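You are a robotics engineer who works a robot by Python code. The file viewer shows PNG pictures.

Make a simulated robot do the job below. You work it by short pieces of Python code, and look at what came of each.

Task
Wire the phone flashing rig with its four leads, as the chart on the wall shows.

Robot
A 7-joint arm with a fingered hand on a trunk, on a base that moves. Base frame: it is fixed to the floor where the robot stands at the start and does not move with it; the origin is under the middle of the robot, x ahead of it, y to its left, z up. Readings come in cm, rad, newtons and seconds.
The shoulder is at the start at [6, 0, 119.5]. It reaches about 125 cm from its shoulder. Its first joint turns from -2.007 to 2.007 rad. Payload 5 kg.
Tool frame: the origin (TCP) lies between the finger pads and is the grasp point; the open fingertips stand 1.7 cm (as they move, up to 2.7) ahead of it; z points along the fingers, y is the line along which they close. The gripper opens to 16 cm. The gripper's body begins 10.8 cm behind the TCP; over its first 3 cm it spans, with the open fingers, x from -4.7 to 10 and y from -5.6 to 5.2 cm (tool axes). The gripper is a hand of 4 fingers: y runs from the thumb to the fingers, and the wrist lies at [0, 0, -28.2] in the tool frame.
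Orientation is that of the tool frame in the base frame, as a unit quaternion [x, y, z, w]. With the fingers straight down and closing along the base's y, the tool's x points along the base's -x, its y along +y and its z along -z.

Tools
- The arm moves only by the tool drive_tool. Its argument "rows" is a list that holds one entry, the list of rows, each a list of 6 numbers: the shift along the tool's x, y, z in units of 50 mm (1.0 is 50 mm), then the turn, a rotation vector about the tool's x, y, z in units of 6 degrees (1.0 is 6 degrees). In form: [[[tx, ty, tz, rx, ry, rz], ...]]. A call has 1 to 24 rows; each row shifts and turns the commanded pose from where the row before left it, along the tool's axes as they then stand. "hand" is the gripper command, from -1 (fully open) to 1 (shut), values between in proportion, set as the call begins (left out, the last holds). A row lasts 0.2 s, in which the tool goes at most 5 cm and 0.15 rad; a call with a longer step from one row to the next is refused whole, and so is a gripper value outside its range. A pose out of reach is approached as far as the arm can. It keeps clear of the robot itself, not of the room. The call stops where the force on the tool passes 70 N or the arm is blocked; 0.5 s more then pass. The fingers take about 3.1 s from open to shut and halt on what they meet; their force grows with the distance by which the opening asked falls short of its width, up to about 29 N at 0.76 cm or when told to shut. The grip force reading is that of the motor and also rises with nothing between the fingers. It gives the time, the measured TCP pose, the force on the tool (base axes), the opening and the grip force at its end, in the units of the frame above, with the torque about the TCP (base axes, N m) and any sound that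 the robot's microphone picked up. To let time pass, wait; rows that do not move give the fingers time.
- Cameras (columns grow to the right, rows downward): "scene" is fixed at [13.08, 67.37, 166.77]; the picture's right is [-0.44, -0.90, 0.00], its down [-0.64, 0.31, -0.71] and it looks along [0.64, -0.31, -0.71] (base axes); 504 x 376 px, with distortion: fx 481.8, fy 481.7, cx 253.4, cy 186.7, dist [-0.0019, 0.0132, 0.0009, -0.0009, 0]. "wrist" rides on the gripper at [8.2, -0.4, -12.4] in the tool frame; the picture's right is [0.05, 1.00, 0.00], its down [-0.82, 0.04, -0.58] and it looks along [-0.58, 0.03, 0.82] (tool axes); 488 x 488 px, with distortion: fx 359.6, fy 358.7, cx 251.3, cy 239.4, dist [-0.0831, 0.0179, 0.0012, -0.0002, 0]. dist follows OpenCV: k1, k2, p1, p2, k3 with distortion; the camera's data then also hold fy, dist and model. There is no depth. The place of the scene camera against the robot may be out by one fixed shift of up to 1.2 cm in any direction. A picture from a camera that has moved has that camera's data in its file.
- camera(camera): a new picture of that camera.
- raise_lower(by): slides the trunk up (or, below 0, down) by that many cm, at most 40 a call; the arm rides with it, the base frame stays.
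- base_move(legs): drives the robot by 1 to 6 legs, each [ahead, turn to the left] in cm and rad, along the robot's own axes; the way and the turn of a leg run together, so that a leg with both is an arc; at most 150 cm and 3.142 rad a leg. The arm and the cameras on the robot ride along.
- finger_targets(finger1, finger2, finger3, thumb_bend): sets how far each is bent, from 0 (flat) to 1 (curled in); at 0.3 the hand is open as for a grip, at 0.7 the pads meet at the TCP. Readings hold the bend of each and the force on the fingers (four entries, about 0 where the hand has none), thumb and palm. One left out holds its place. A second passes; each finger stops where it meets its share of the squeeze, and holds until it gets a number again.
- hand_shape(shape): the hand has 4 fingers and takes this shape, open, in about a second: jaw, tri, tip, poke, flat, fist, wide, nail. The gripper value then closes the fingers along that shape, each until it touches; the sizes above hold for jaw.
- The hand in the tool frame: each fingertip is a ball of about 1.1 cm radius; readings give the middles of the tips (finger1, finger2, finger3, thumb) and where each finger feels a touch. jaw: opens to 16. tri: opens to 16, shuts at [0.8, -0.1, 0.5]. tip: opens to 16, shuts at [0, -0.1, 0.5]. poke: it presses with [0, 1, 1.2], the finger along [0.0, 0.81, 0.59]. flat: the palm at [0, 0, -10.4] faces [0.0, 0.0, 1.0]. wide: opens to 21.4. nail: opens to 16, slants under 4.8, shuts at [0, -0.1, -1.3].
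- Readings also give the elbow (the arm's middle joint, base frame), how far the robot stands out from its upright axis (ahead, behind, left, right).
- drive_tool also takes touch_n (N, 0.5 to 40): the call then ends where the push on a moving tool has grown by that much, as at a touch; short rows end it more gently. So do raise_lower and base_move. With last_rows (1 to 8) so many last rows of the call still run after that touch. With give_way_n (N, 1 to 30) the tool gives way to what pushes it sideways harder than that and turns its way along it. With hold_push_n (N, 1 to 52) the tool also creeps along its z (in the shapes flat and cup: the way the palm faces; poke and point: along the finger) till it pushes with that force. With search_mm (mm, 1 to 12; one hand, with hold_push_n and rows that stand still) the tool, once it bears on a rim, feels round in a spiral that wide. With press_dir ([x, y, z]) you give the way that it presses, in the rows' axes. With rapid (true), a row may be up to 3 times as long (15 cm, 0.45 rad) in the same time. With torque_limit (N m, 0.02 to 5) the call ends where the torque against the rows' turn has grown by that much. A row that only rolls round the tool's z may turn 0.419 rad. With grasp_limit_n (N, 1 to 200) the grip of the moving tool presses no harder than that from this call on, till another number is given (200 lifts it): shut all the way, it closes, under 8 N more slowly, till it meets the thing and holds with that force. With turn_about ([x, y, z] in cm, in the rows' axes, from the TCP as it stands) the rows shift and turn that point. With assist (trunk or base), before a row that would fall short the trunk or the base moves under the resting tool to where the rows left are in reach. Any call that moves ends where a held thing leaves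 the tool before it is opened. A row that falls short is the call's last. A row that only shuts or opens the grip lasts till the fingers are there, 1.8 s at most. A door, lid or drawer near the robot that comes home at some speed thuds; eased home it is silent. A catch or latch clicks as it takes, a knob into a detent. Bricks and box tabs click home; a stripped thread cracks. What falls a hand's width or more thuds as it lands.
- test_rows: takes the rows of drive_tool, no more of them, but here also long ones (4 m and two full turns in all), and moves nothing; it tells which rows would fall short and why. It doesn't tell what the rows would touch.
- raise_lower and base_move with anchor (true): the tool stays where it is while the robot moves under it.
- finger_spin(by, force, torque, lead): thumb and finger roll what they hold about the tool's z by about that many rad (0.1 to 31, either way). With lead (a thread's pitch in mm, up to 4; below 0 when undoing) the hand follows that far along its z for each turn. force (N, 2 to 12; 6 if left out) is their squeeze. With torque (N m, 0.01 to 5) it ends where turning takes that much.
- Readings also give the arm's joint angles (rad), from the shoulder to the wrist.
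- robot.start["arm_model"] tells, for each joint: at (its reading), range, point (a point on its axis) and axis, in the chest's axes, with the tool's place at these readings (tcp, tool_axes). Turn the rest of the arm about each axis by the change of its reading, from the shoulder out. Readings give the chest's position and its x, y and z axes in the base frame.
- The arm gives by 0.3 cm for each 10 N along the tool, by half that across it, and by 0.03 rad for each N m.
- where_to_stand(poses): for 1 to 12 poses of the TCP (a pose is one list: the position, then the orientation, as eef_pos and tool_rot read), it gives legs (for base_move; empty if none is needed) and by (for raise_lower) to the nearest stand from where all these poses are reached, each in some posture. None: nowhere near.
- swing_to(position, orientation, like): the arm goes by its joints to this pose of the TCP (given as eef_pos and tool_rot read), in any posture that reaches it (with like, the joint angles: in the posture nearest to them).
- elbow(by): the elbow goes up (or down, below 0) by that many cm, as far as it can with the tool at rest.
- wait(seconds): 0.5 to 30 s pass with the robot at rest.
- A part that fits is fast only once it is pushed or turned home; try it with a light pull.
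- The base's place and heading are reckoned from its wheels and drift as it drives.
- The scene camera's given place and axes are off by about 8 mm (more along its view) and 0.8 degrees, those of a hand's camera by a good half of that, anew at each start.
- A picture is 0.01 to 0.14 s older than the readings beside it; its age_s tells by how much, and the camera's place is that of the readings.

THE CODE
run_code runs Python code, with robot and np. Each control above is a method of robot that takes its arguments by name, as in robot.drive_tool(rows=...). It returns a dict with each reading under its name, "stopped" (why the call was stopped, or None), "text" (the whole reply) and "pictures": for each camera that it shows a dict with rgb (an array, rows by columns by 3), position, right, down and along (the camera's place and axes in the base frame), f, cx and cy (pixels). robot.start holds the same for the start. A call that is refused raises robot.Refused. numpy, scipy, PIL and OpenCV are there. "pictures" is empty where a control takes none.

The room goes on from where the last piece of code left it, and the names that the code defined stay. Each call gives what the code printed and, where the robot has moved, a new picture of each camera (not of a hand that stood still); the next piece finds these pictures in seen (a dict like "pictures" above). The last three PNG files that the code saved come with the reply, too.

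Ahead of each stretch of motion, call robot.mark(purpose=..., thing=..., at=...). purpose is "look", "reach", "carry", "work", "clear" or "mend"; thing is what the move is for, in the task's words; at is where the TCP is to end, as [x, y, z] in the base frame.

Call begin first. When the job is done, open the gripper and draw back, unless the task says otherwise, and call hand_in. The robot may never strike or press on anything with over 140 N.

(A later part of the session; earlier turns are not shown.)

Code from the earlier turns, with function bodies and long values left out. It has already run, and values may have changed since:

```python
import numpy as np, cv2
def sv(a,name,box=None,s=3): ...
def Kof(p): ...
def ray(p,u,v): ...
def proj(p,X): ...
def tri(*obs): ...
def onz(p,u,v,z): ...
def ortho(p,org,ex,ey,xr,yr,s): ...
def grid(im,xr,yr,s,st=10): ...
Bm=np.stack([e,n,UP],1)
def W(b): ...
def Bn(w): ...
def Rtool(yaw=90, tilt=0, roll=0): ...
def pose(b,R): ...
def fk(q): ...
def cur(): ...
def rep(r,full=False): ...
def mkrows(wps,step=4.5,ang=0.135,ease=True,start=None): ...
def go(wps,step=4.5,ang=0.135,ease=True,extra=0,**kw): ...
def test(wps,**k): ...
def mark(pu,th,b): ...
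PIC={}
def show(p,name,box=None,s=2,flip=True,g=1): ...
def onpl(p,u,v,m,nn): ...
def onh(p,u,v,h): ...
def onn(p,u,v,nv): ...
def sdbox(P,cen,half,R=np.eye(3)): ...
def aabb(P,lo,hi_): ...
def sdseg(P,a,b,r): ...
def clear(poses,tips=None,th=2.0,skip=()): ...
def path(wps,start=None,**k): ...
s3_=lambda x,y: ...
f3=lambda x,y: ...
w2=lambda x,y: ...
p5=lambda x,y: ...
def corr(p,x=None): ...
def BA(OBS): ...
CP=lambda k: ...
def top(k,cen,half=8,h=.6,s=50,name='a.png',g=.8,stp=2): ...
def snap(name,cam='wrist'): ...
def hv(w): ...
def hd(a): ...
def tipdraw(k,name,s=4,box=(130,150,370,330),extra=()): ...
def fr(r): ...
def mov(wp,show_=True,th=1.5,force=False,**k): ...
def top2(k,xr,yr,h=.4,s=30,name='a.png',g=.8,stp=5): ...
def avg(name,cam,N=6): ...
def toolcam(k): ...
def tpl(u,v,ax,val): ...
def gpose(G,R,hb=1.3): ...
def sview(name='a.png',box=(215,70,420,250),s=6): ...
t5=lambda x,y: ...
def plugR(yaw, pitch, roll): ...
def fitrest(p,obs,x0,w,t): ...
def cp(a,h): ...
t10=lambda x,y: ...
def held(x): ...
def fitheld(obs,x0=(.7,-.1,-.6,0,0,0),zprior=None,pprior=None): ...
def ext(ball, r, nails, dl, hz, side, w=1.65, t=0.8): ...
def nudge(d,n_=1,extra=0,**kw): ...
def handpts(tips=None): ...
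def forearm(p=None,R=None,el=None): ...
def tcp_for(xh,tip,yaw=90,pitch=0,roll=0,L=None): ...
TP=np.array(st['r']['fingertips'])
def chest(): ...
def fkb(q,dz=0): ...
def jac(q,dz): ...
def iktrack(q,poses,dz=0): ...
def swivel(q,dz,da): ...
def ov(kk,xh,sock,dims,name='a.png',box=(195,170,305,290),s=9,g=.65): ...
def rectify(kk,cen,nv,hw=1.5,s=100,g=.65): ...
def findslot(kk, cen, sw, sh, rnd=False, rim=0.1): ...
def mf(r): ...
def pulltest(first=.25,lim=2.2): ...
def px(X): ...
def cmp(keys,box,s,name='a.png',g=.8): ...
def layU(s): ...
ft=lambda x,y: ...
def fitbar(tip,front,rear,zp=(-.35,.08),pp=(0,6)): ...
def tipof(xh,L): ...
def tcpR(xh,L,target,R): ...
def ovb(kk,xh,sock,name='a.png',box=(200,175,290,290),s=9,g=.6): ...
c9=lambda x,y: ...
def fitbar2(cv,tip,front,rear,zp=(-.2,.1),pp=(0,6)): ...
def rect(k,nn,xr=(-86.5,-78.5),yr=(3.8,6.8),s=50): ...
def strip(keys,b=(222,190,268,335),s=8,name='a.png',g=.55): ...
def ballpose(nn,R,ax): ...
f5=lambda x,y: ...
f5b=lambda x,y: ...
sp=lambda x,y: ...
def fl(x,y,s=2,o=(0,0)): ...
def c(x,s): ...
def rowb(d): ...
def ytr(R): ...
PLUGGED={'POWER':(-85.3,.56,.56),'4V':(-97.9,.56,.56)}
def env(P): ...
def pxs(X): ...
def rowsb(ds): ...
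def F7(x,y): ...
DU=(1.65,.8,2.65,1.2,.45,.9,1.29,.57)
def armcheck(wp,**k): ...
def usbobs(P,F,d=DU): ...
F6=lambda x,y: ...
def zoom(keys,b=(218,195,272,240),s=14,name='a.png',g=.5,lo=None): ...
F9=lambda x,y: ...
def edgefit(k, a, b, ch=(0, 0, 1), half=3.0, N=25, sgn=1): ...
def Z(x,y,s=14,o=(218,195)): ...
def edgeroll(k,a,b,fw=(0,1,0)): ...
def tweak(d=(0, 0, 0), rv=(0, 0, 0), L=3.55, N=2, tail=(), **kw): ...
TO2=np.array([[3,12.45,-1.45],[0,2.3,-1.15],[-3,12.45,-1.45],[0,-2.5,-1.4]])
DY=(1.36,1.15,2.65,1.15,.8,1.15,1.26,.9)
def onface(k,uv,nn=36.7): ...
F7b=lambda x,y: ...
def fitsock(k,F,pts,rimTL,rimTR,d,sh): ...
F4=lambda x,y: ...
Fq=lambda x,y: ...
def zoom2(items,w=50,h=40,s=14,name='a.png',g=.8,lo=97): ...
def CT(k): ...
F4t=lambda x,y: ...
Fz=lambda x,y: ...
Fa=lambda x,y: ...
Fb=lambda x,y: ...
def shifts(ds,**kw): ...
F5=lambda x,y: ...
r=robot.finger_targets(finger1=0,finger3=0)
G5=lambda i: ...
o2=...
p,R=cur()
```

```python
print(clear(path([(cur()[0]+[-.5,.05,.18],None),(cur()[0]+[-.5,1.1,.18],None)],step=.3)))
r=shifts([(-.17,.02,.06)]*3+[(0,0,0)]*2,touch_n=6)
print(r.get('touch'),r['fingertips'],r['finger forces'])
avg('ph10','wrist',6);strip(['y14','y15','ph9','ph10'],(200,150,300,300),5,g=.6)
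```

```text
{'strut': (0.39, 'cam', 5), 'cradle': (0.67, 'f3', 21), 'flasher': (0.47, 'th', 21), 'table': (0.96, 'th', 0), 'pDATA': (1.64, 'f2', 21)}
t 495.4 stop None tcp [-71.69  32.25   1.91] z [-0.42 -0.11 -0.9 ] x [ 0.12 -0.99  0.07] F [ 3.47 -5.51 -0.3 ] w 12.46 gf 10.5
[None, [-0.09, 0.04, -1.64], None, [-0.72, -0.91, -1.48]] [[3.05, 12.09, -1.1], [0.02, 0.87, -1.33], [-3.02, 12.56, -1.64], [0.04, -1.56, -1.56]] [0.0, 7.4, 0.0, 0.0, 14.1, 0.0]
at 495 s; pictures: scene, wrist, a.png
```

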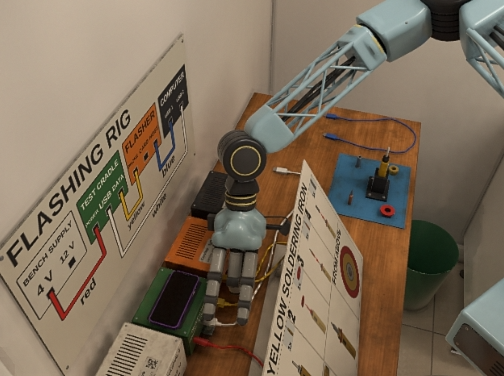

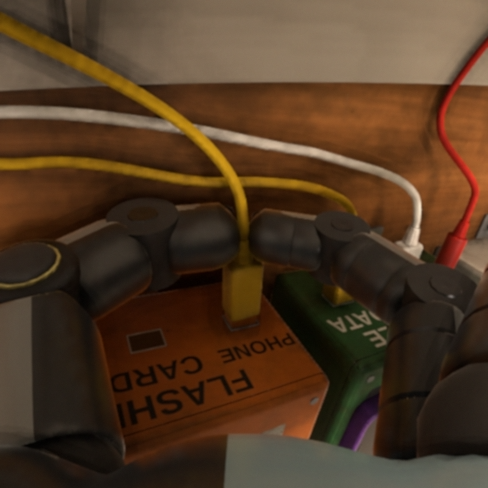

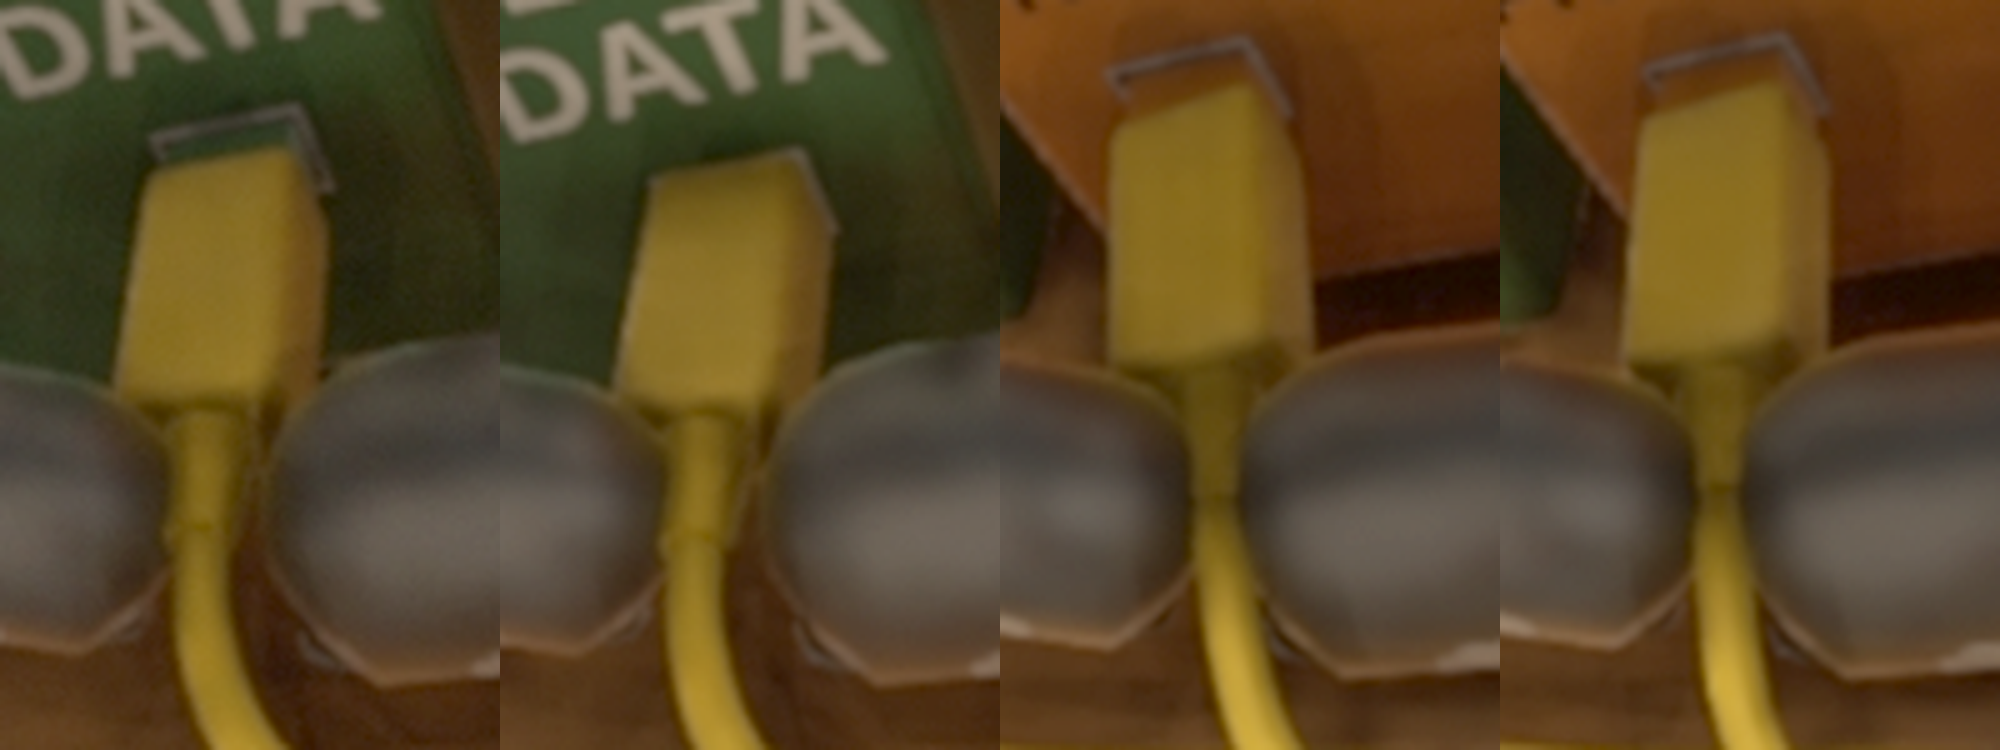

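```python
r=shifts([(-.04,.17,0),(-.04,.17,0),(0,.17,0),(0,.17,0),(0,.17,0)],touch_n=12)
print(r.get('touch'),r['fingertips'],r['finger forces'])
avg('ph11','wrist',6);strip(['y15','ph10','ph11'],(200,150,300,300),6,g=.6)
```

```text
t 496.9 stop None tcp [-71.85  32.89   1.86] z [-0.43 -0.11 -0.9 ] x [ 0.12 -0.99  0.07] F [  3.17 -15.05  -0.8 ] w 12.25 gf 12.4
heard snap
[None, [-0.08, 0.02, -1.54], None, [-0.81, -1.1, -1.39]] [[3.0, 11.82, -0.82], [0.02, 0.83, -1.3], [-3.02, 12.56, -1.64], [-0.02, -1.62, -1.57]] [0.1, 7.2, 0.0, 0.0, 18.1, 0.1]
at 497 s; pictures: scene, wrist, a.png
```

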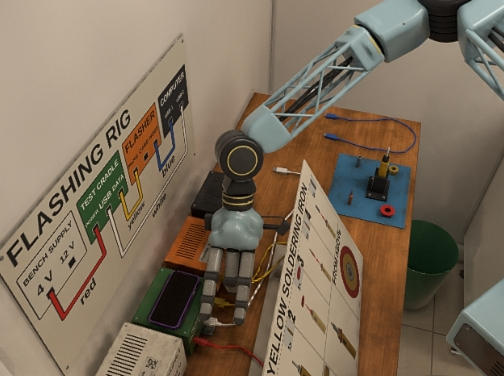

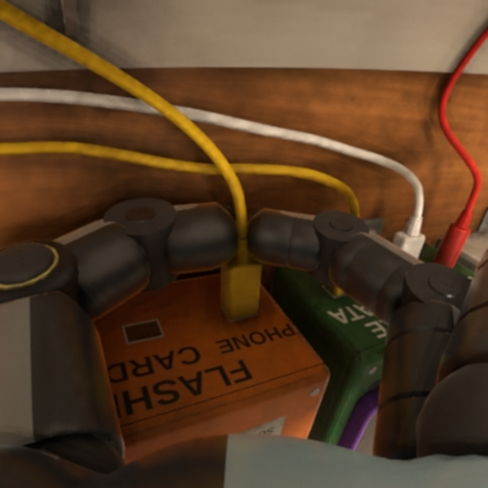

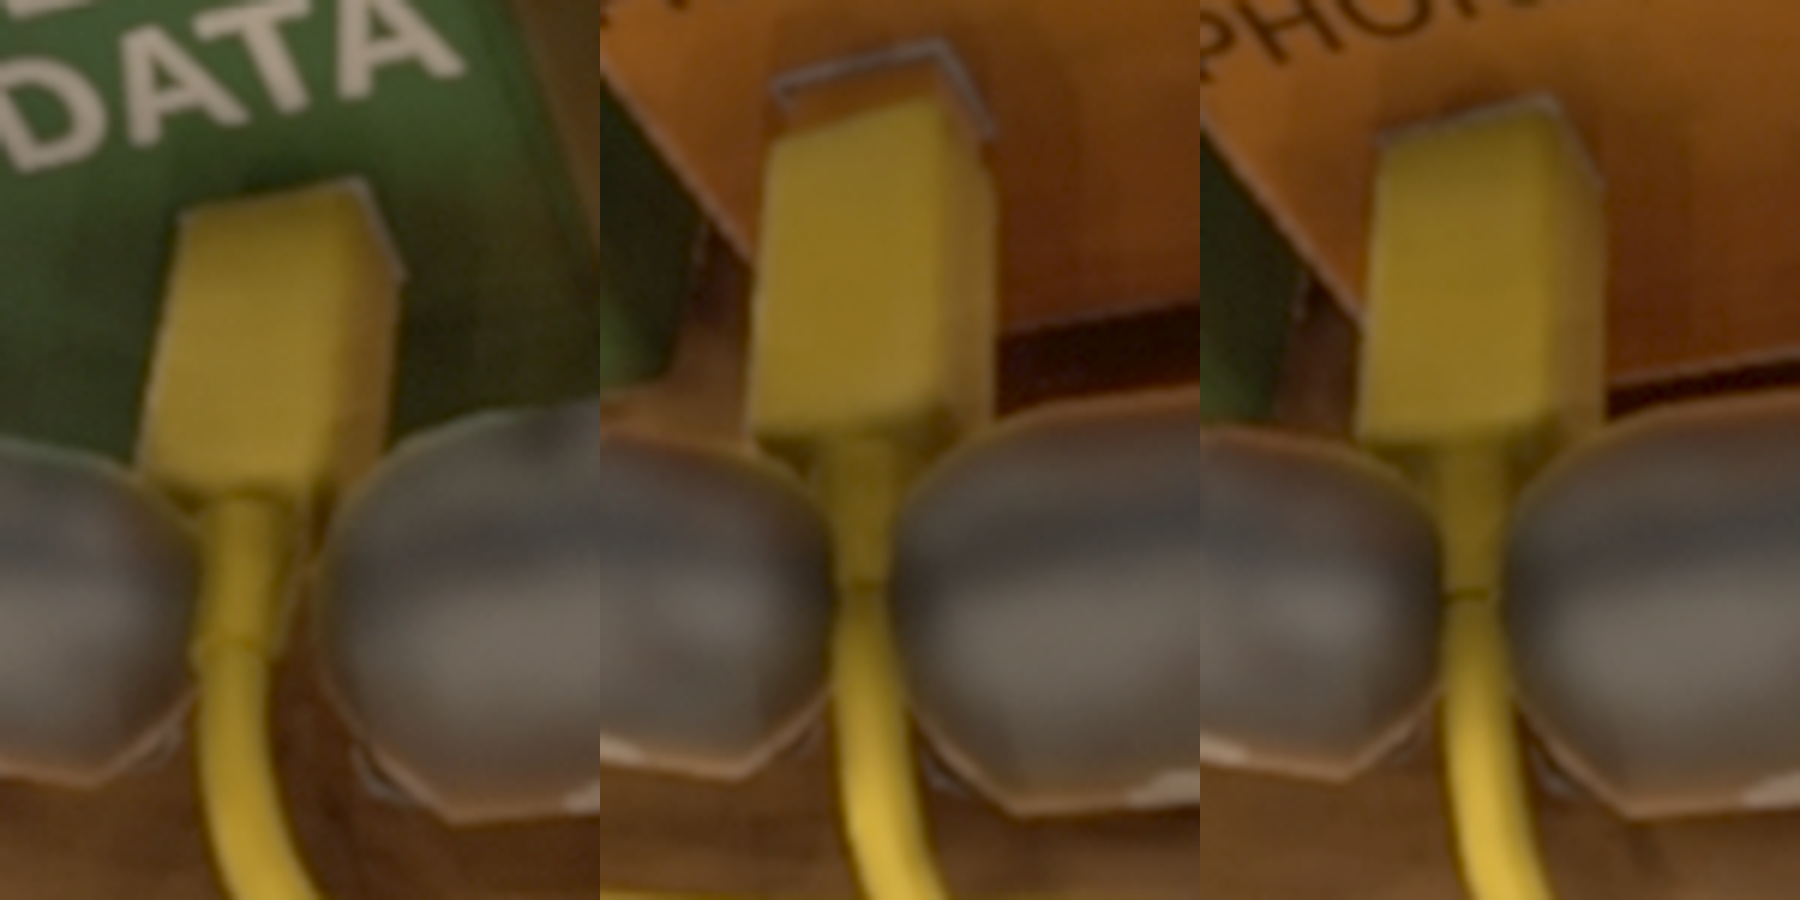

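```python
PLUGGED['PHONE']=(-71.25,.68,.58)
mark('work','light pull on the yellow plug in PHONE',cur()[0]+[0,-.55,0])
r=pulltest(first=.48,lim=1.6)
avg('ph12','wrist',6);strip(['ph11','ph12'],(200,150,300,300),6,g=.6)
```

```text
t 497.9 stop None tcp [-71.89  32.71   2.03] z [-0.43 -0.11 -0.9 ] x [ 0.12 -0.99  0.07] F [ 1.63 -3.53 -0.6 ] w 12.12 gf 9.2
mean [ 2.25 -3.2  -0.77]
t 498.6 stop None tcp [-71.9   32.7    2.04] z [-0.43 -0.12 -0.9 ] x [ 0.12 -0.99  0.07] F [ 2.1  -2.56 -0.5 ] w 12.12 gf 9.3
mean [ 2.2  -2.53 -0.7 ]
t 499.6 stop None tcp [-71.92  32.68   2.07] z [-0.43 -0.12 -0.9 ] x [ 0.12 -0.99  0.07] F [ 3.11 -0.12 -1.3 ] w 11.83 gf 9.5
mean [ 2.34 -0.32 -0.92]
t 500.3 stop None tcp [-72.07  32.56   2.03] z [-0.43 -0.12 -0.9 ] x [ 0.12 -0.99  0.07] F [ 1.8   2.62 -1.7 ] w 12.13 gf 8.2
mean [ 2.25  2.18 -1.17]
at 500 s; pictures: scene, wrist, a.png
```

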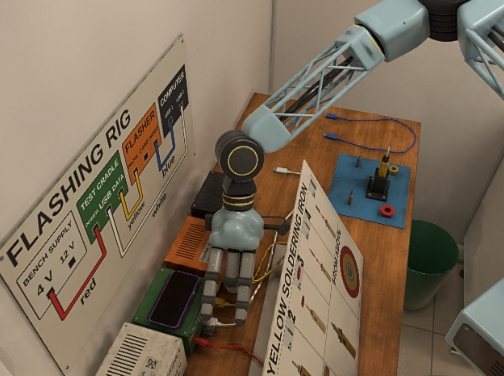

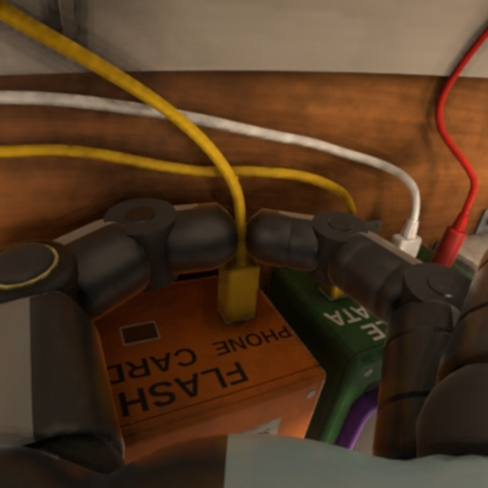

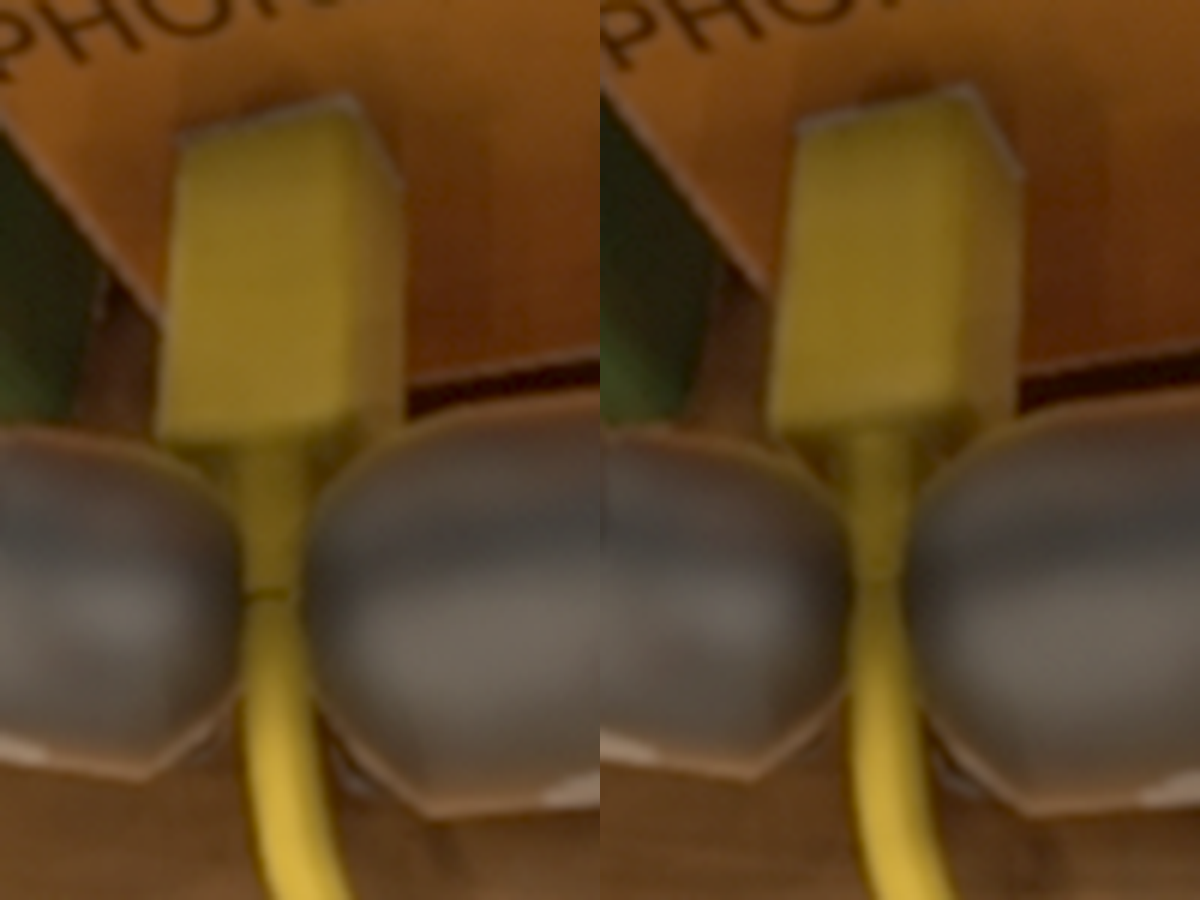

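```python
avg('s_b0','scene',8);sv(PIC['s_b0']['rgb'],'b.png',(250,85,440,235),7)
top('s_b0',(-22,22),half=22,h=.4,s=22,name='a.png',stp=4)
p,R=cur()
wp=[(p+[.75,.15,1.9],Rtool(96,-4.5,25)),(np.array([-69.3,33.6,7.5]),Rtool(97,-5,20)),(np.array([-65.5,34.9,11.5]),Rtool(96,-4,12)),(np.array([-56,35.4,14.]),Rtool(93,-3,5)),(np.array([-36,32,15.]),Rtool(86,0,3)),(np.array([-19,24,9.]),Rtool(82,3,3))]
print(clear(path(wp),tips=TO2),armcheck(wp))
```

```text
{'strut': (0.71, 'cam', 0), 'cradle': (1.19, 'f3', 0), 'flasher': (0.83, 'th', 4), 'table': (0.62, 'th', 0), 'pDATA': (1.44, 'f2', 0), 'pPHONE': (0.55, 'th', 0), 'computer': (1.53, 'th', 5), 'board': (1.15, 'cam', 10)} ([1.7, 3.5, 7.8, 11.4, 13.0, 14.1, 15.0, 16.4, 18.2, 20.3, 22.8, 25.3, 27.7, 29.9, 32.3, 33.6], array([ 0.8 ,  1.15,  1.02,  1.62, -1.04,  1.  , -1.57]), array([-26. , -17.9,  58.3]))
at 500 s; pictures: b.png, a.png
```

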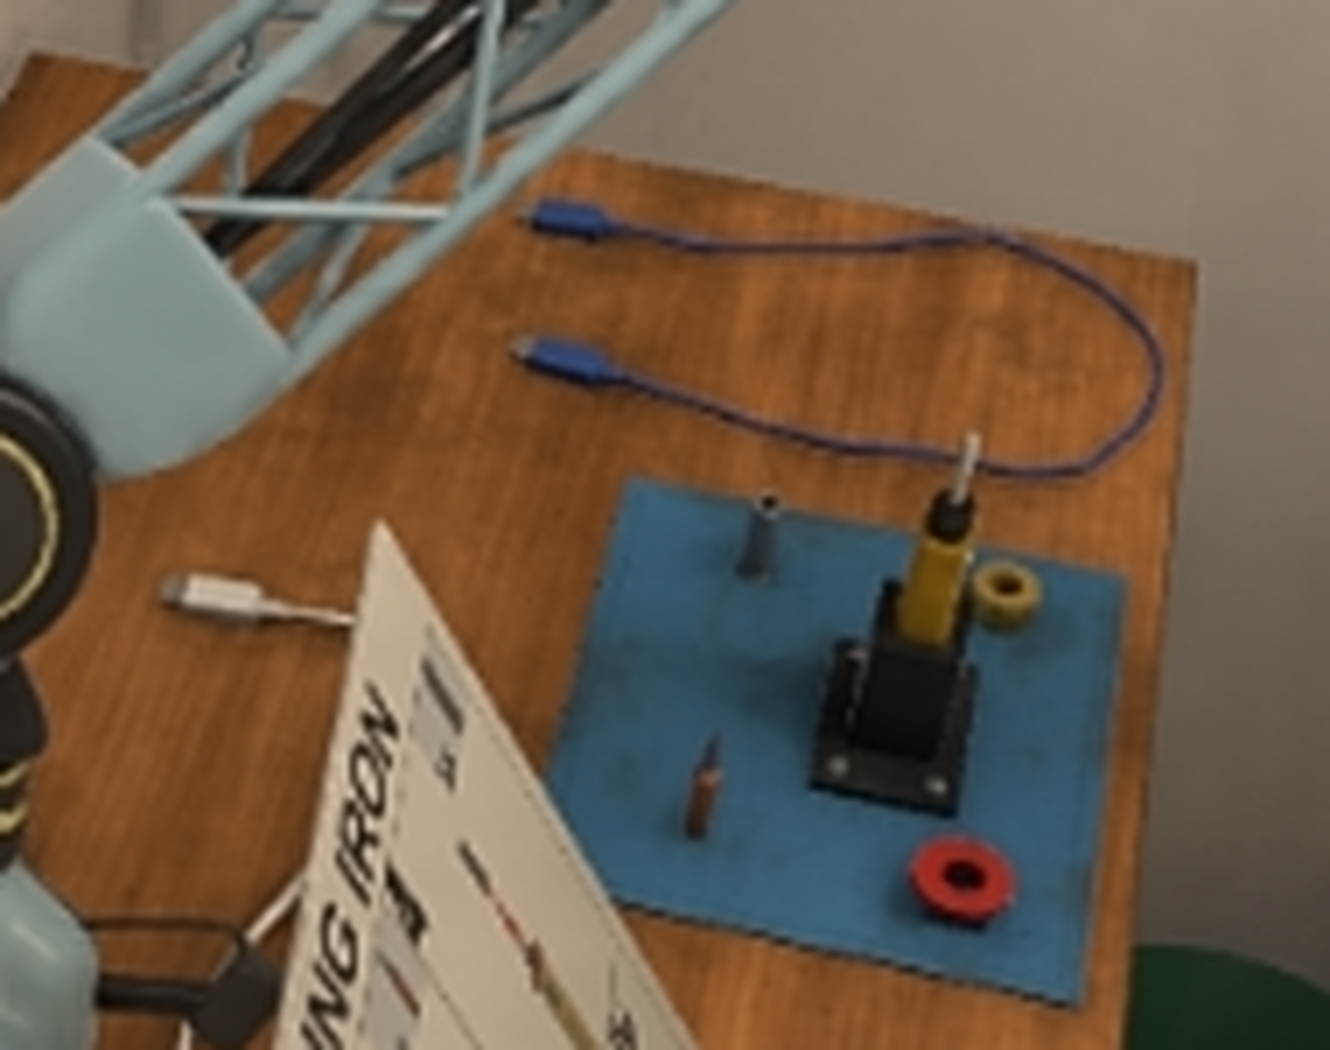

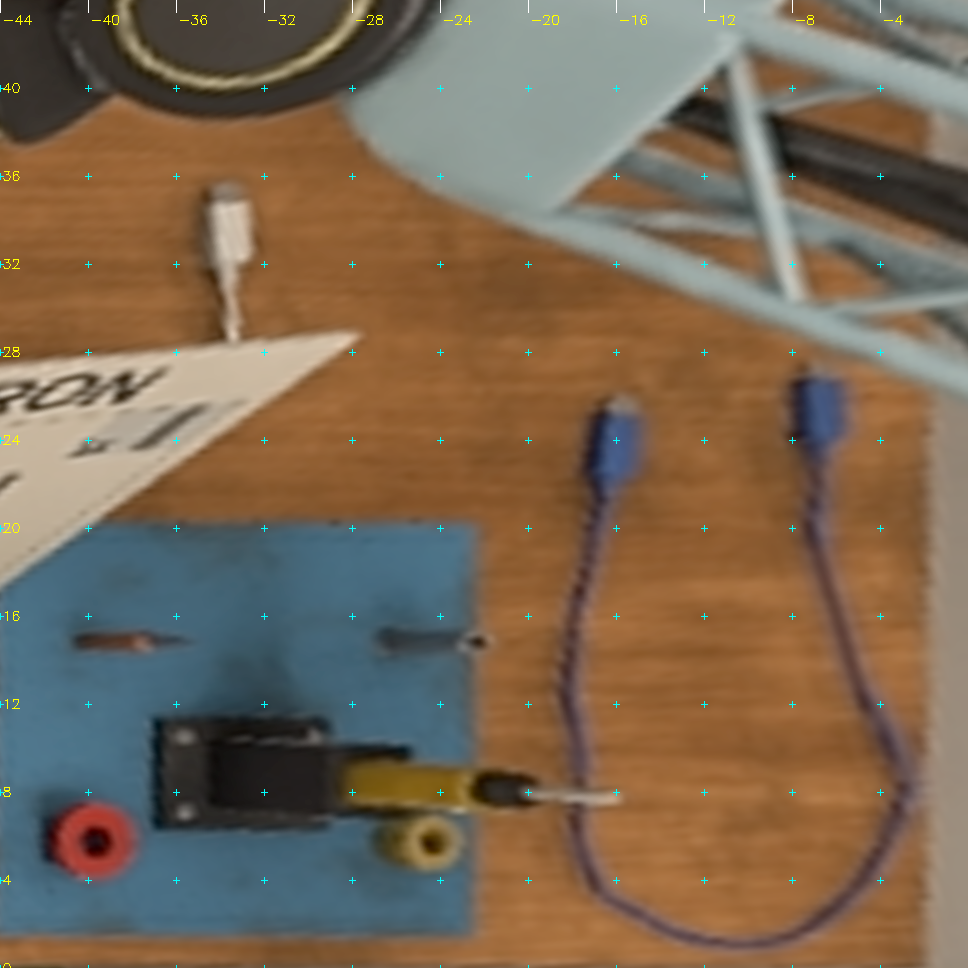

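```python
G=np.array([-16.4,22.95]);Rg=Rtool(81,3,3);pg=gpose(G,Rg,1.3)
p,R=cur()
wp=[(p+[.75,.25,1.9],Rtool(96,-4.5,25)),(np.array([-69.3,33.8,7.5]),Rtool(97,-5,20)),(np.array([-65.5,35.1,11.5]),Rtool(96,-4.5,12)),(np.array([-56,35.4,14.]),Rtool(93,-3,5)),(np.array([-36,31,14.]),Rtool(86,0,3)),(pg+[-2.5,1,8],Rtool(82,3,3)),(pg+[0,0,2.6],Rg)]
cl=clear(path(wp),tips=TO2);print(cl,pg)
mark('clear','yellow lead',wp[2][0])
r=shifts([(.05,.1,0),(0,0,0),(0,0,0),(0,0,0)],hand=hv(2.6));print(r['fingertips'])
if r['grip_width']>1.9 and r['grip_width']<3.2:
    r=go(wp[:3],step=2.5,ang=.1)
    avg('ph13','wrist',4)
    if not r['stopped']:
        mark('reach','blue lead',wp[-1][0])
        r=go(wp[3:],hand=hv(2.7))
        avg('b1','wrist',6)
show(PIC['ph13'],'b.png',s=2,g=.7);top('b1',G,half=5,h=.8,s=90,stp=1)
```

```text
{'strut': (0.71, 'cam', 0), 'cradle': (1.19, 'f3', 0), 'flasher': (0.71, 'th', 4), 'table': (0.62, 'th', 0), 'pDATA': (1.44, 'f2', 0), 'pPHONE': (0.55, 'th', 0), 'computer': (1.41, 'th', 6), 'board': (1.41, 'cam', 11)} [-16.6   23.05   0.01]
t 501.5 stop None tcp [-72.01  32.88   1.88] z [-0.43 -0.11 -0.9 ] x [ 0.13 -0.99  0.07] F [-0.01 -0.14  0.1 ] w 2.7 gf 0.0
[[2.97, 12.48, -1.45], [0.01, 2.35, -1.09], [-2.99, 12.52, -1.51], [-0.02, -2.57, -1.43]]
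t 503.1 stop None tcp [-65.46  34.81  11.44] z [-0.2  -0.09 -0.97] x [ 0.12 -0.99  0.07] F [ 1.04 -0.54  0.  ] w 2.64 gf 0.0
t 506.3 stop None tcp [-16.37  23.16   2.89] z [-0.04  0.06 -1.  ] x [-0.15 -0.99 -0.05] F [0.86 0.25 0.3 ] w 2.64 gf 0.0
at 506 s; pictures: scene, wrist, b.png, a.png
```

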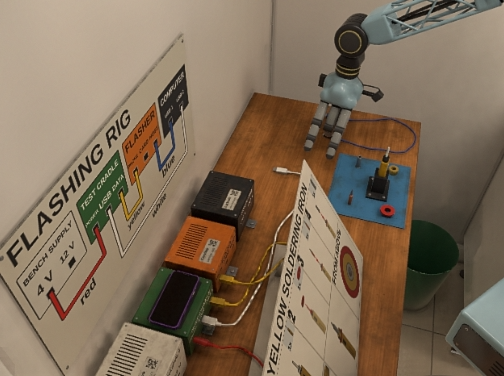

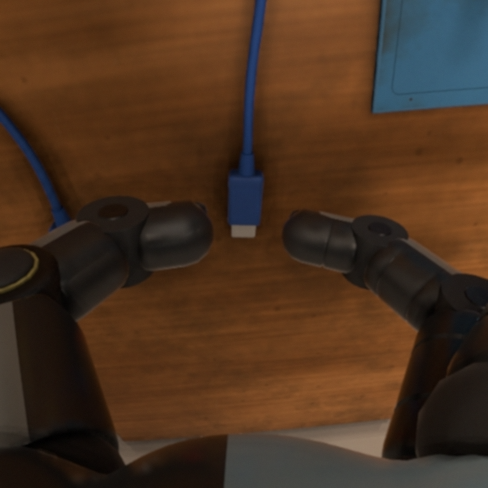

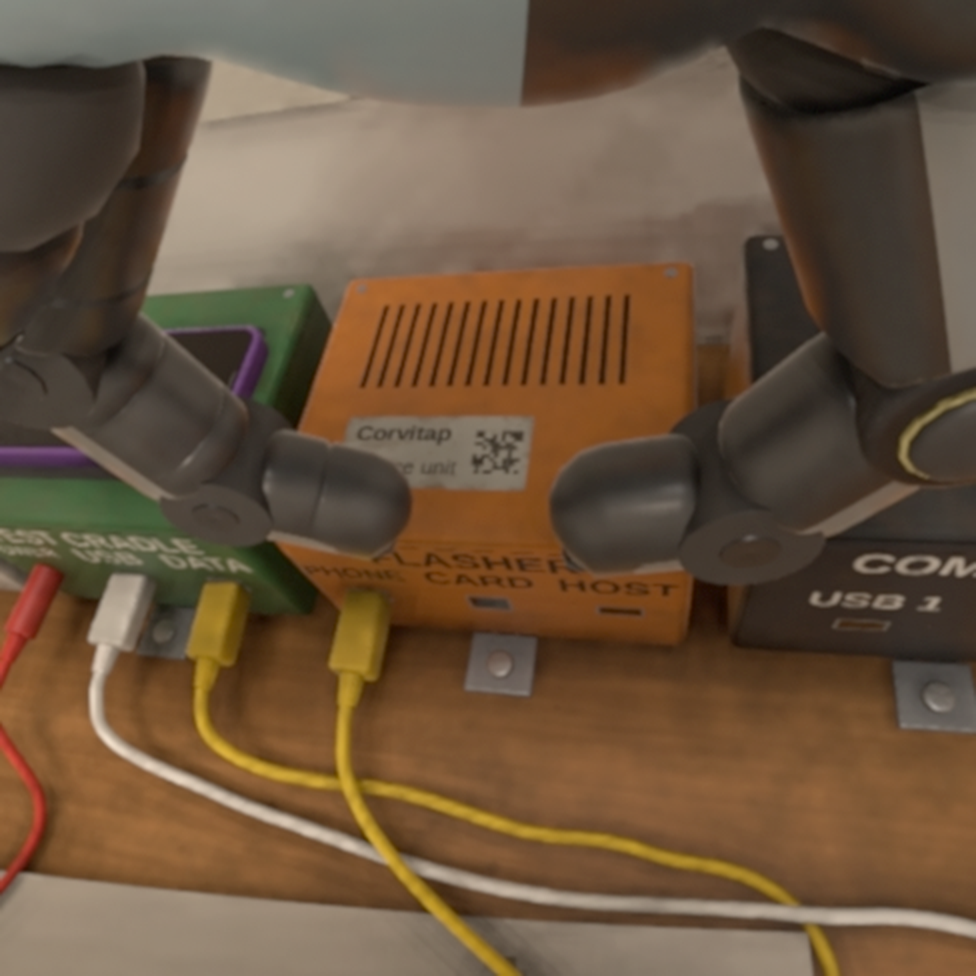

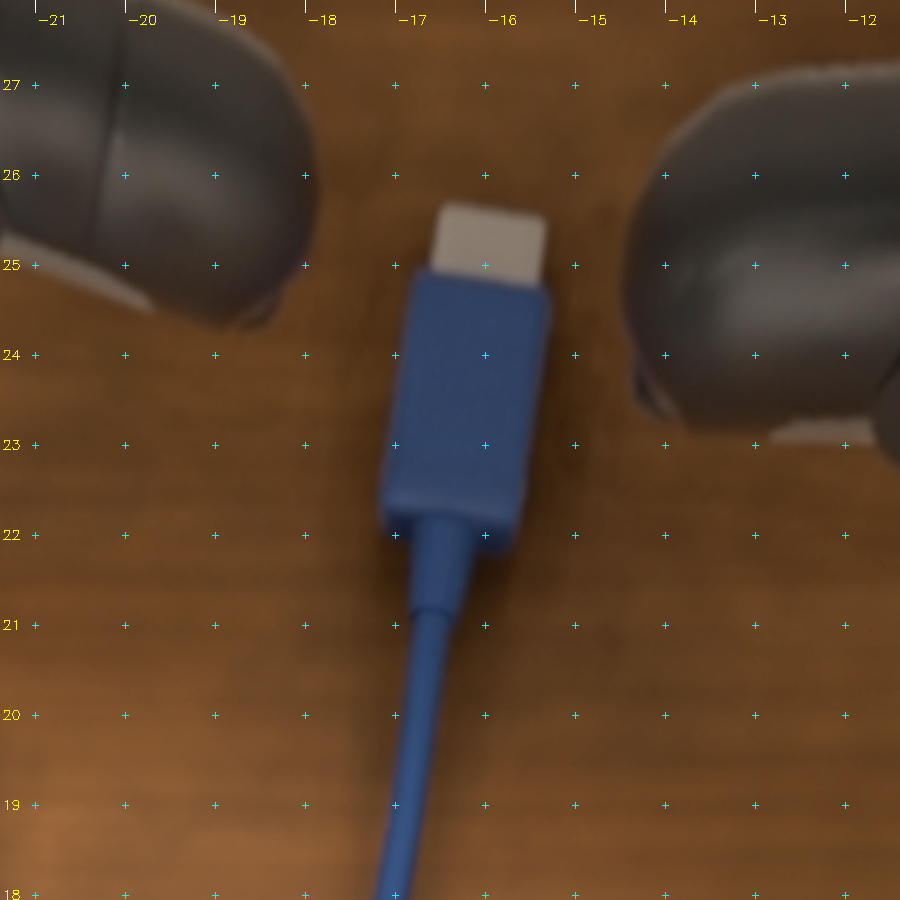

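```python
G=np.array([-16.27,23.07]);Rg=Rtool(82,3,3);pg=gpose(G,Rg,1.3)
mark('reach','blue lead',pg)
r=go([(pg+[0,0,.7],Rg)],step=1.2)
r=nudge([0,0,-1.3],5,touch_n=3);print(r.get('touch'))
avg('b2','wrist',4)
strip(['w3','b2'],(190,170,300,335),6,g=.65)
```

```text
t 507.1 stop None tcp [-16.62  23.13   0.87] z [-0.05  0.05 -1.  ] x [-0.14 -0.99 -0.05] F [-0.65 -0.33 -0.3 ] w 2.64 gf 0.0
t 508.6 stop stopped in row 5: the force on the tool changed by as much as was asked; the commanded pose now lies on the row's line, as far along as the tool got tcp [-16.74  23.27   0.01] z [-0.05  0.06 -1.  ] x [-0.14 -0.99 -0.05] F [-0.8  -0.46  0.6 ] w 2.64 gf 0.0
[None, None, None, [0.06, -2.71, -0.13]]
at 509 s; pictures: scene, wrist, a.png
```

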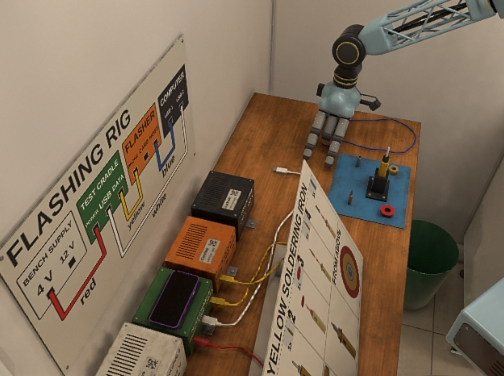

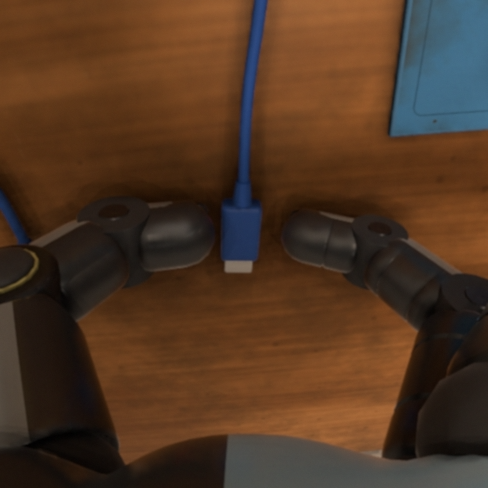

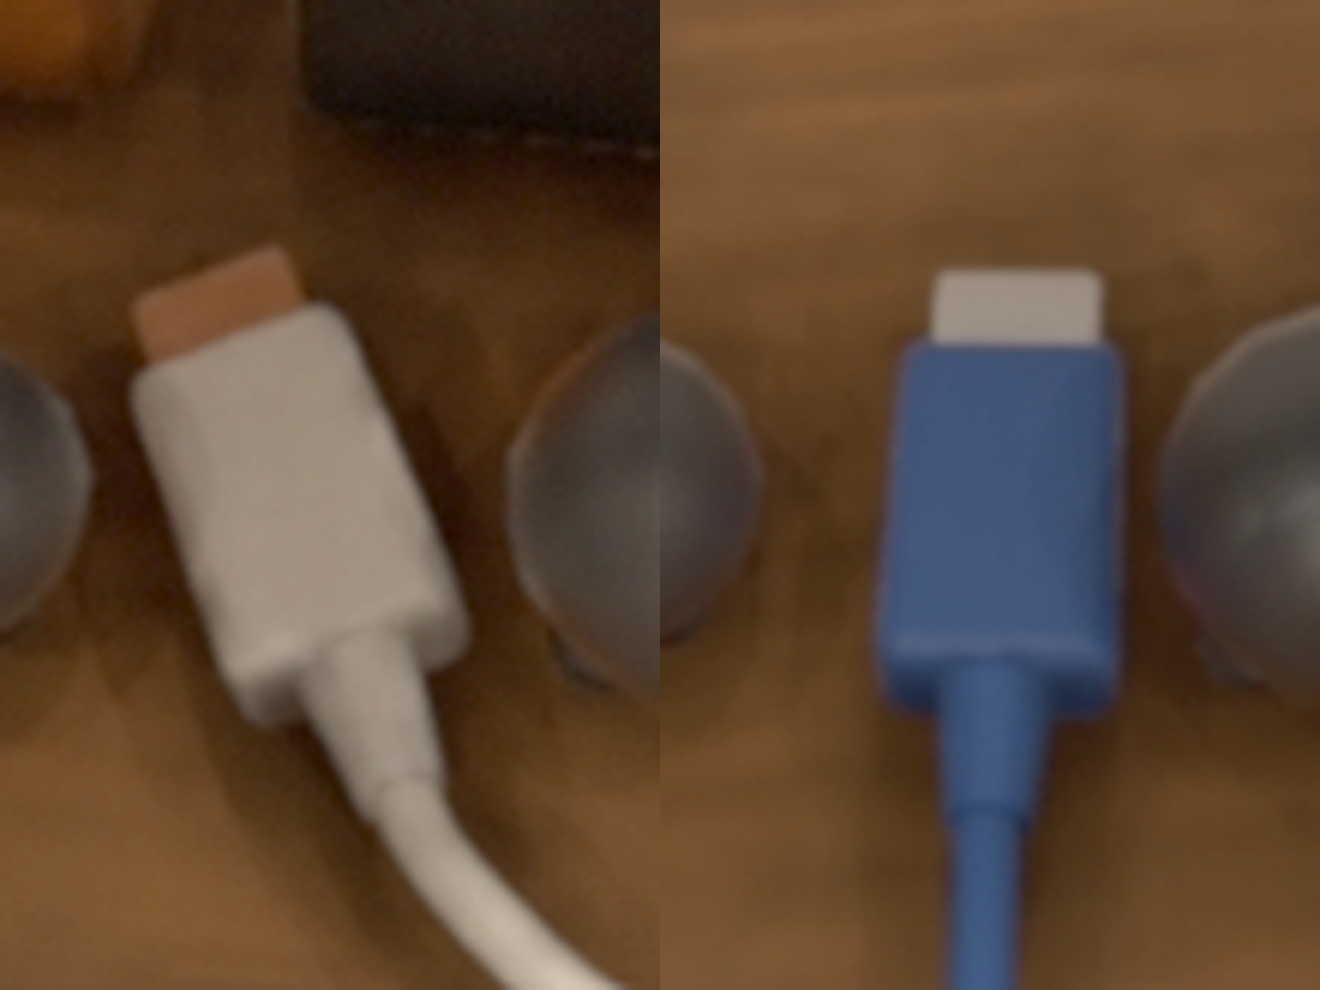

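```python
r=rep(robot.drive_tool(rows=[[[0.]*6]*6],hand=1,grasp_limit_n=20,hold_push_n=3))
print(r.get('touch'),r['fingertips'],r['finger forces'])
avg('b3','wrist',6)
strip(['w4','b3'],(190,170,300,335),6,g=.65)
```

```text
t 511.3 stop None tcp [-16.77  23.35   0.28] z [-0.06  0.06 -1.  ] x [-0.14 -0.99 -0.05] F [-2.82  0.25  6.2 ] w 0.85 gf 20.2
[[3.15, 10.49, 0.85], [0.05, 0.59, -0.7], [-2.99, 10.07, 1.13], [0.02, -0.95, -0.77]] [[3.02, 10.61, -0.12], [-0.05, 1.23, -1.16], [-3.01, 10.04, 0.15], [0.04, -1.88, -1.39]] [3.0, 15.0, 3.0, 0.1, 15.1, 0.0]
at 511 s; pictures: scene, wrist, a.png
```

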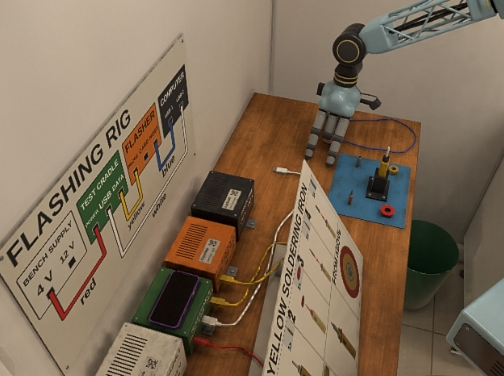

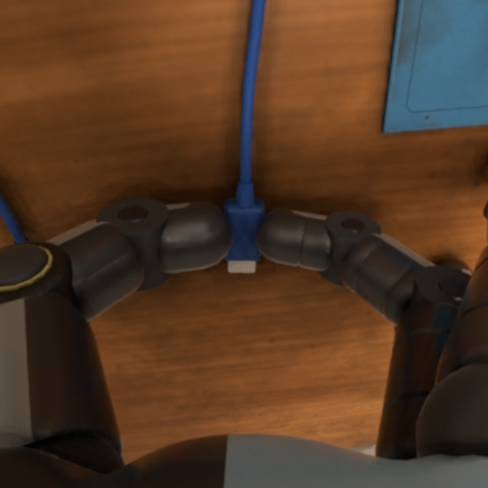

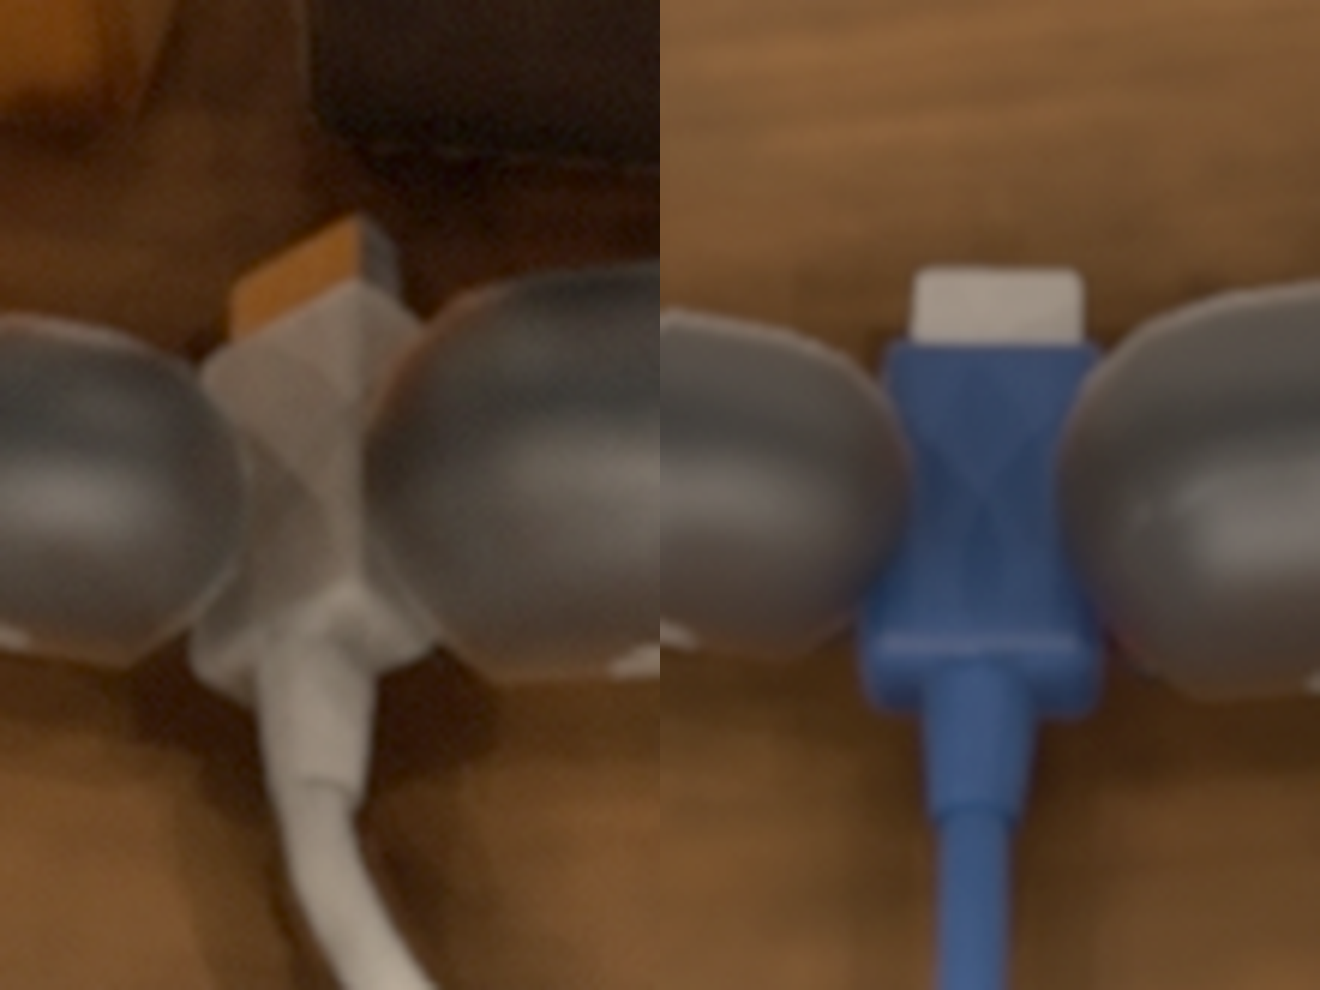

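```python
Pb=dict(tTL=(915,267),tTR=(1083,269),fTL=(886,342),fTR=(1100,345),rTL=(862,640),rTR=(1102,645),rBL=(868,712),rBR=(1095,720))
xb=fitheld(usbobs(Pb,F6,DU),(.9,-.3,-.1,0,-3,-3),zprior=(-.12,.1))
print('tip',tipof(xb,3.55))
XH=np.array([-62.83,36.7,3.07])
for ahead in(3.55-xb[0],2.9):
  for yw,ti in((95,3),(97,3),(97,10),(98,10),(97,12),(98,12),(97,14)):
    Rt=Rtool(yw,ti,3);x_=xb.copy();x_[0]=3.55-ahead;x_[4]=-ti;x_[2]=-.12-x_[0]*np.sin(np.radians(ti))
    out=[]
    for dep in(.3,.5,.9):
        cl=clear([(tcpR(x_,3.55,XH+[0,dep,0],Rt),Rt)],tips=TP,th=1.);out.append({k:v[:2] for k,v in cl.items()})
    print(round(ahead,2),yw,ti,out)
ks=list(PIC);print([(k,PIC[k]['tcp'][0].round(1).tolist(),np.round(ytr(PIC[k]['tcp'][1])).tolist()) for k in ks[60:127] if 'tcp' in PIC[k] and abs(PIC[k]['tcp'][0][2])<.8])
```

```text
held [ 0.77 -0.25 -0.01  0.27 -2.67 -2.04] sd [0.05 0.01 0.08 0.36 0.69 1.06] rms 0.8464621189135169
tip [-2.77 -0.23  0.16]
2.78 95 3 [{'cradle': (-0.51, 'f3'), 'flasher': (-0.57, 'f3'), 'computer': (0.67, 'th'), 'pDATA': (0.74, 'f3')}, {'cradle': (-0.71, 'f3'), 'flasher': (-0.75, 'f3'), 'computer': (0.47, 'th'), 'pDATA': (0.74, 'f3')}, {'cradle': (-1.11, 'f3'), 'flasher': (-0.97, 'f3'), 'computer': (0.07, 'th'), 'pDATA': (0.74, 'f3')}]
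2.78 97 3 [{'cradle': (-0.11, 'f3'), 'flasher': (-0.23, 'f3'), 'computer': (0.44, 'th'), 'pDATA': (0.76, 'f3')}, {'cradle': (-0.31, 'f3'), 'flasher': (-0.42, 'f3'), 'computer': (0.24, 'th'), 'pDATA': (0.76, 'f3')}, {'cradle': (-0.71, 'f3'), 'flasher': (-0.79, 'f3'), 'computer': (-0.16, 'th'), 'pDATA': (0.76, 'f3')}]
2.78 97 10 [{'cradle': (0.14, 'f3'), 'flasher': (0.21, 'f3')}, {'cradle': (-0.06, 'f3'), 'flasher': (0.01, 'f3'), 'computer': (0.85, 'th')}, {'cradle': (-0.46, 'f3'), 'flasher': (-0.38, 'f3'), 'computer': (0.45, 'th')}]
2.78 98 10 [{'cradle': (0.36, 'f3'), 'flasher': (0.39, 'f3'), 'computer': (0.93, 'th')}, {'cradle': (0.16, 'f3'), 'flasher': (0.19, 'f3'), 'computer': (0.73, 'th')}, {'cradle': (-0.24, 'f3'), 'flasher': (-0.2, 'f3'), 'computer': (0.33, 'th')}]
2.78 97 12 [{'cradle': (0.2, 'f3'), 'flasher': (0.32, 'f3')}, {'cradle': (0.0, 'f3'), 'flasher': (0.12, 'f3'), 'computer': (0.92, 'th')}, {'cradle': (-0.4, 'f3'), 'flasher': (-0.28, 'f3'), 'computer': (0.52, 'th')}]
2.78 98 12 [{'cradle': (0.42, 'f3'), 'flasher': (0.51, 'f3')}, {'cradle': (0.22, 'f3'), 'flasher': (0.31, 'f3'), 'computer': (0.85, 'th')}, {'cradle': (-0.18, 'f3'), 'flasher': (-0.09, 'f3'), 'computer': (0.45, 'th')}]
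2.78 97 14 [{'board': (0.27, 'wrist'), 'cradle': (0.26, 'f3'), 'flasher': (0.43, 'f3')}, {'board': (0.39, 'wrist'), 'cradle': (0.06, 'f3'), 'flasher': (0.23, 'f3'), 'computer': (0.99, 'th')}, {'board': (0.64, 'wrist'), 'cradle': (-0.34, 'f3'), 'flasher': (-0.16, 'f3'), 'computer': (0.59, 'th')}]
2.9 95 3 [{'cradle': (-0.39, 'f3'), 'flasher': (-0.45, 'f3'), 'computer': (0.8, 'th'), 'pDATA': (0.74, 'f3')}, {'cradle': (-0.59, 'f3'), 'flasher': (-0.64, 'f3'), 'computer': (0.6, 'th'), 'pDATA': (0.74, 'f3')}, {'cradle': (-0.99, 'f3'), 'flasher': (-0.95, 'f3'), 'computer': (0.2, 'th'), 'pDATA': (0.74, 'f3')}]
2.9 97 3 [{'cradle': (0.02, 'f3'), 'flasher': (-0.11, 'f3'), 'computer': (0.56, 'th'), 'pDATA': (0.77, 'f3')}, {'cradle': (-0.18, 'f3'), 'flasher': (-0.3, 'f3'), 'computer': (0.36, 'th'), 'pDATA': (0.77, 'f3')}, {'cradle': (-0.58, 'f3'), 'flasher': (-0.68, 'f3'), 'computer': (-0.04, 'th'), 'pDATA': (0.77, 'f3')}]
2.9 97 10 [{'cradle': (0.27, 'f3'), 'flasher': (0.33, 'f3')}, {'cradle': (0.07, 'f3'), 'flasher': (0.13, 'f3'), 'computer': (0.97, 'th')}, {'cradle': (-0.33, 'f3'), 'flasher': (-0.26, 'f3'), 'computer': (0.57, 'th')}]
2.9 98 10 [{'cradle': (0.49, 'f3'), 'flasher': (0.52, 'f3')}, {'cradle': (0.29, 'f3'), 'flasher': (0.32, 'f3'), 'computer': (0.85, 'th')}, {'cradle': (-0.11, 'f3'), 'flasher': (-0.08, 'f3'), 'computer': (0.45, 'th')}]
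2.9 97 12 [{'board': (0.95, 'wrist'), 'cradle': (0.33, 'f3'), 'flasher': (0.44, 'f3')}, {'cradle': (0.13, 'f3'), 'flasher': (0.25, 'f3')}, {'cradle': (-0.27, 'f3'), 'flasher': (-0.15, 'f3'), 'computer': (0.65, 'th')}]
2.9 98 12 [{'board': (0.97, 'wrist'), 'cradle': (0.54, 'f3'), 'flasher': (0.63, 'f3')}, {'cradle': (0.34, 'f3'), 'flasher': (0.43, 'f3'), 'computer': (0.98, 'th')}, {'cradle': (-0.06, 'f3'), 'flasher': (0.03, 'f3'), 'computer': (0.58, 'th')}]
2.9 97 14 [{'board': (0.2, 'wrist'), 'cradle': (0.39, 'f3'), 'flasher': (0.56, 'f3')}, {'board': (0.31, 'wrist'), 'cradle': (0.19, 'f3'), 'flasher': (0.36, 'f3')}, {'board': (0.56, 'wrist'), 'cradle': (-0.21, 'f3'), 'flasher': (-0.04, 'f3'), 'computer': (0.72, 'th')}]
[('b3', [-16.8, 23.4, 0.3], [82.0, 3.0, 4.0]), ('b4', [-24.2, 45.9, 0.2], [89.0, 12.0, 3.0]), ('b5', [-24.2, 45.9, 0.3], [89.0, 12.0, 4.0]), ('r2', [-32.1, 48.1, 0.4], [99.0, 19.0, 5.0]), ('r3', [-32.3, 48.2, 0.2], [99.0, 19.0, 6.0]), ('r7', [-20.8, 28.8, 0.3], [103.0, 8.0, 2.0]), ('r8', [-20.8, 28.8, 0.3], [104.0, 8.0, 3.0]), ('r26', [-34.5, 38.8, 0.4], [-3.0, -9.0, 6.0])]
at 511 s; pictures: none, as the robot has not moved
```

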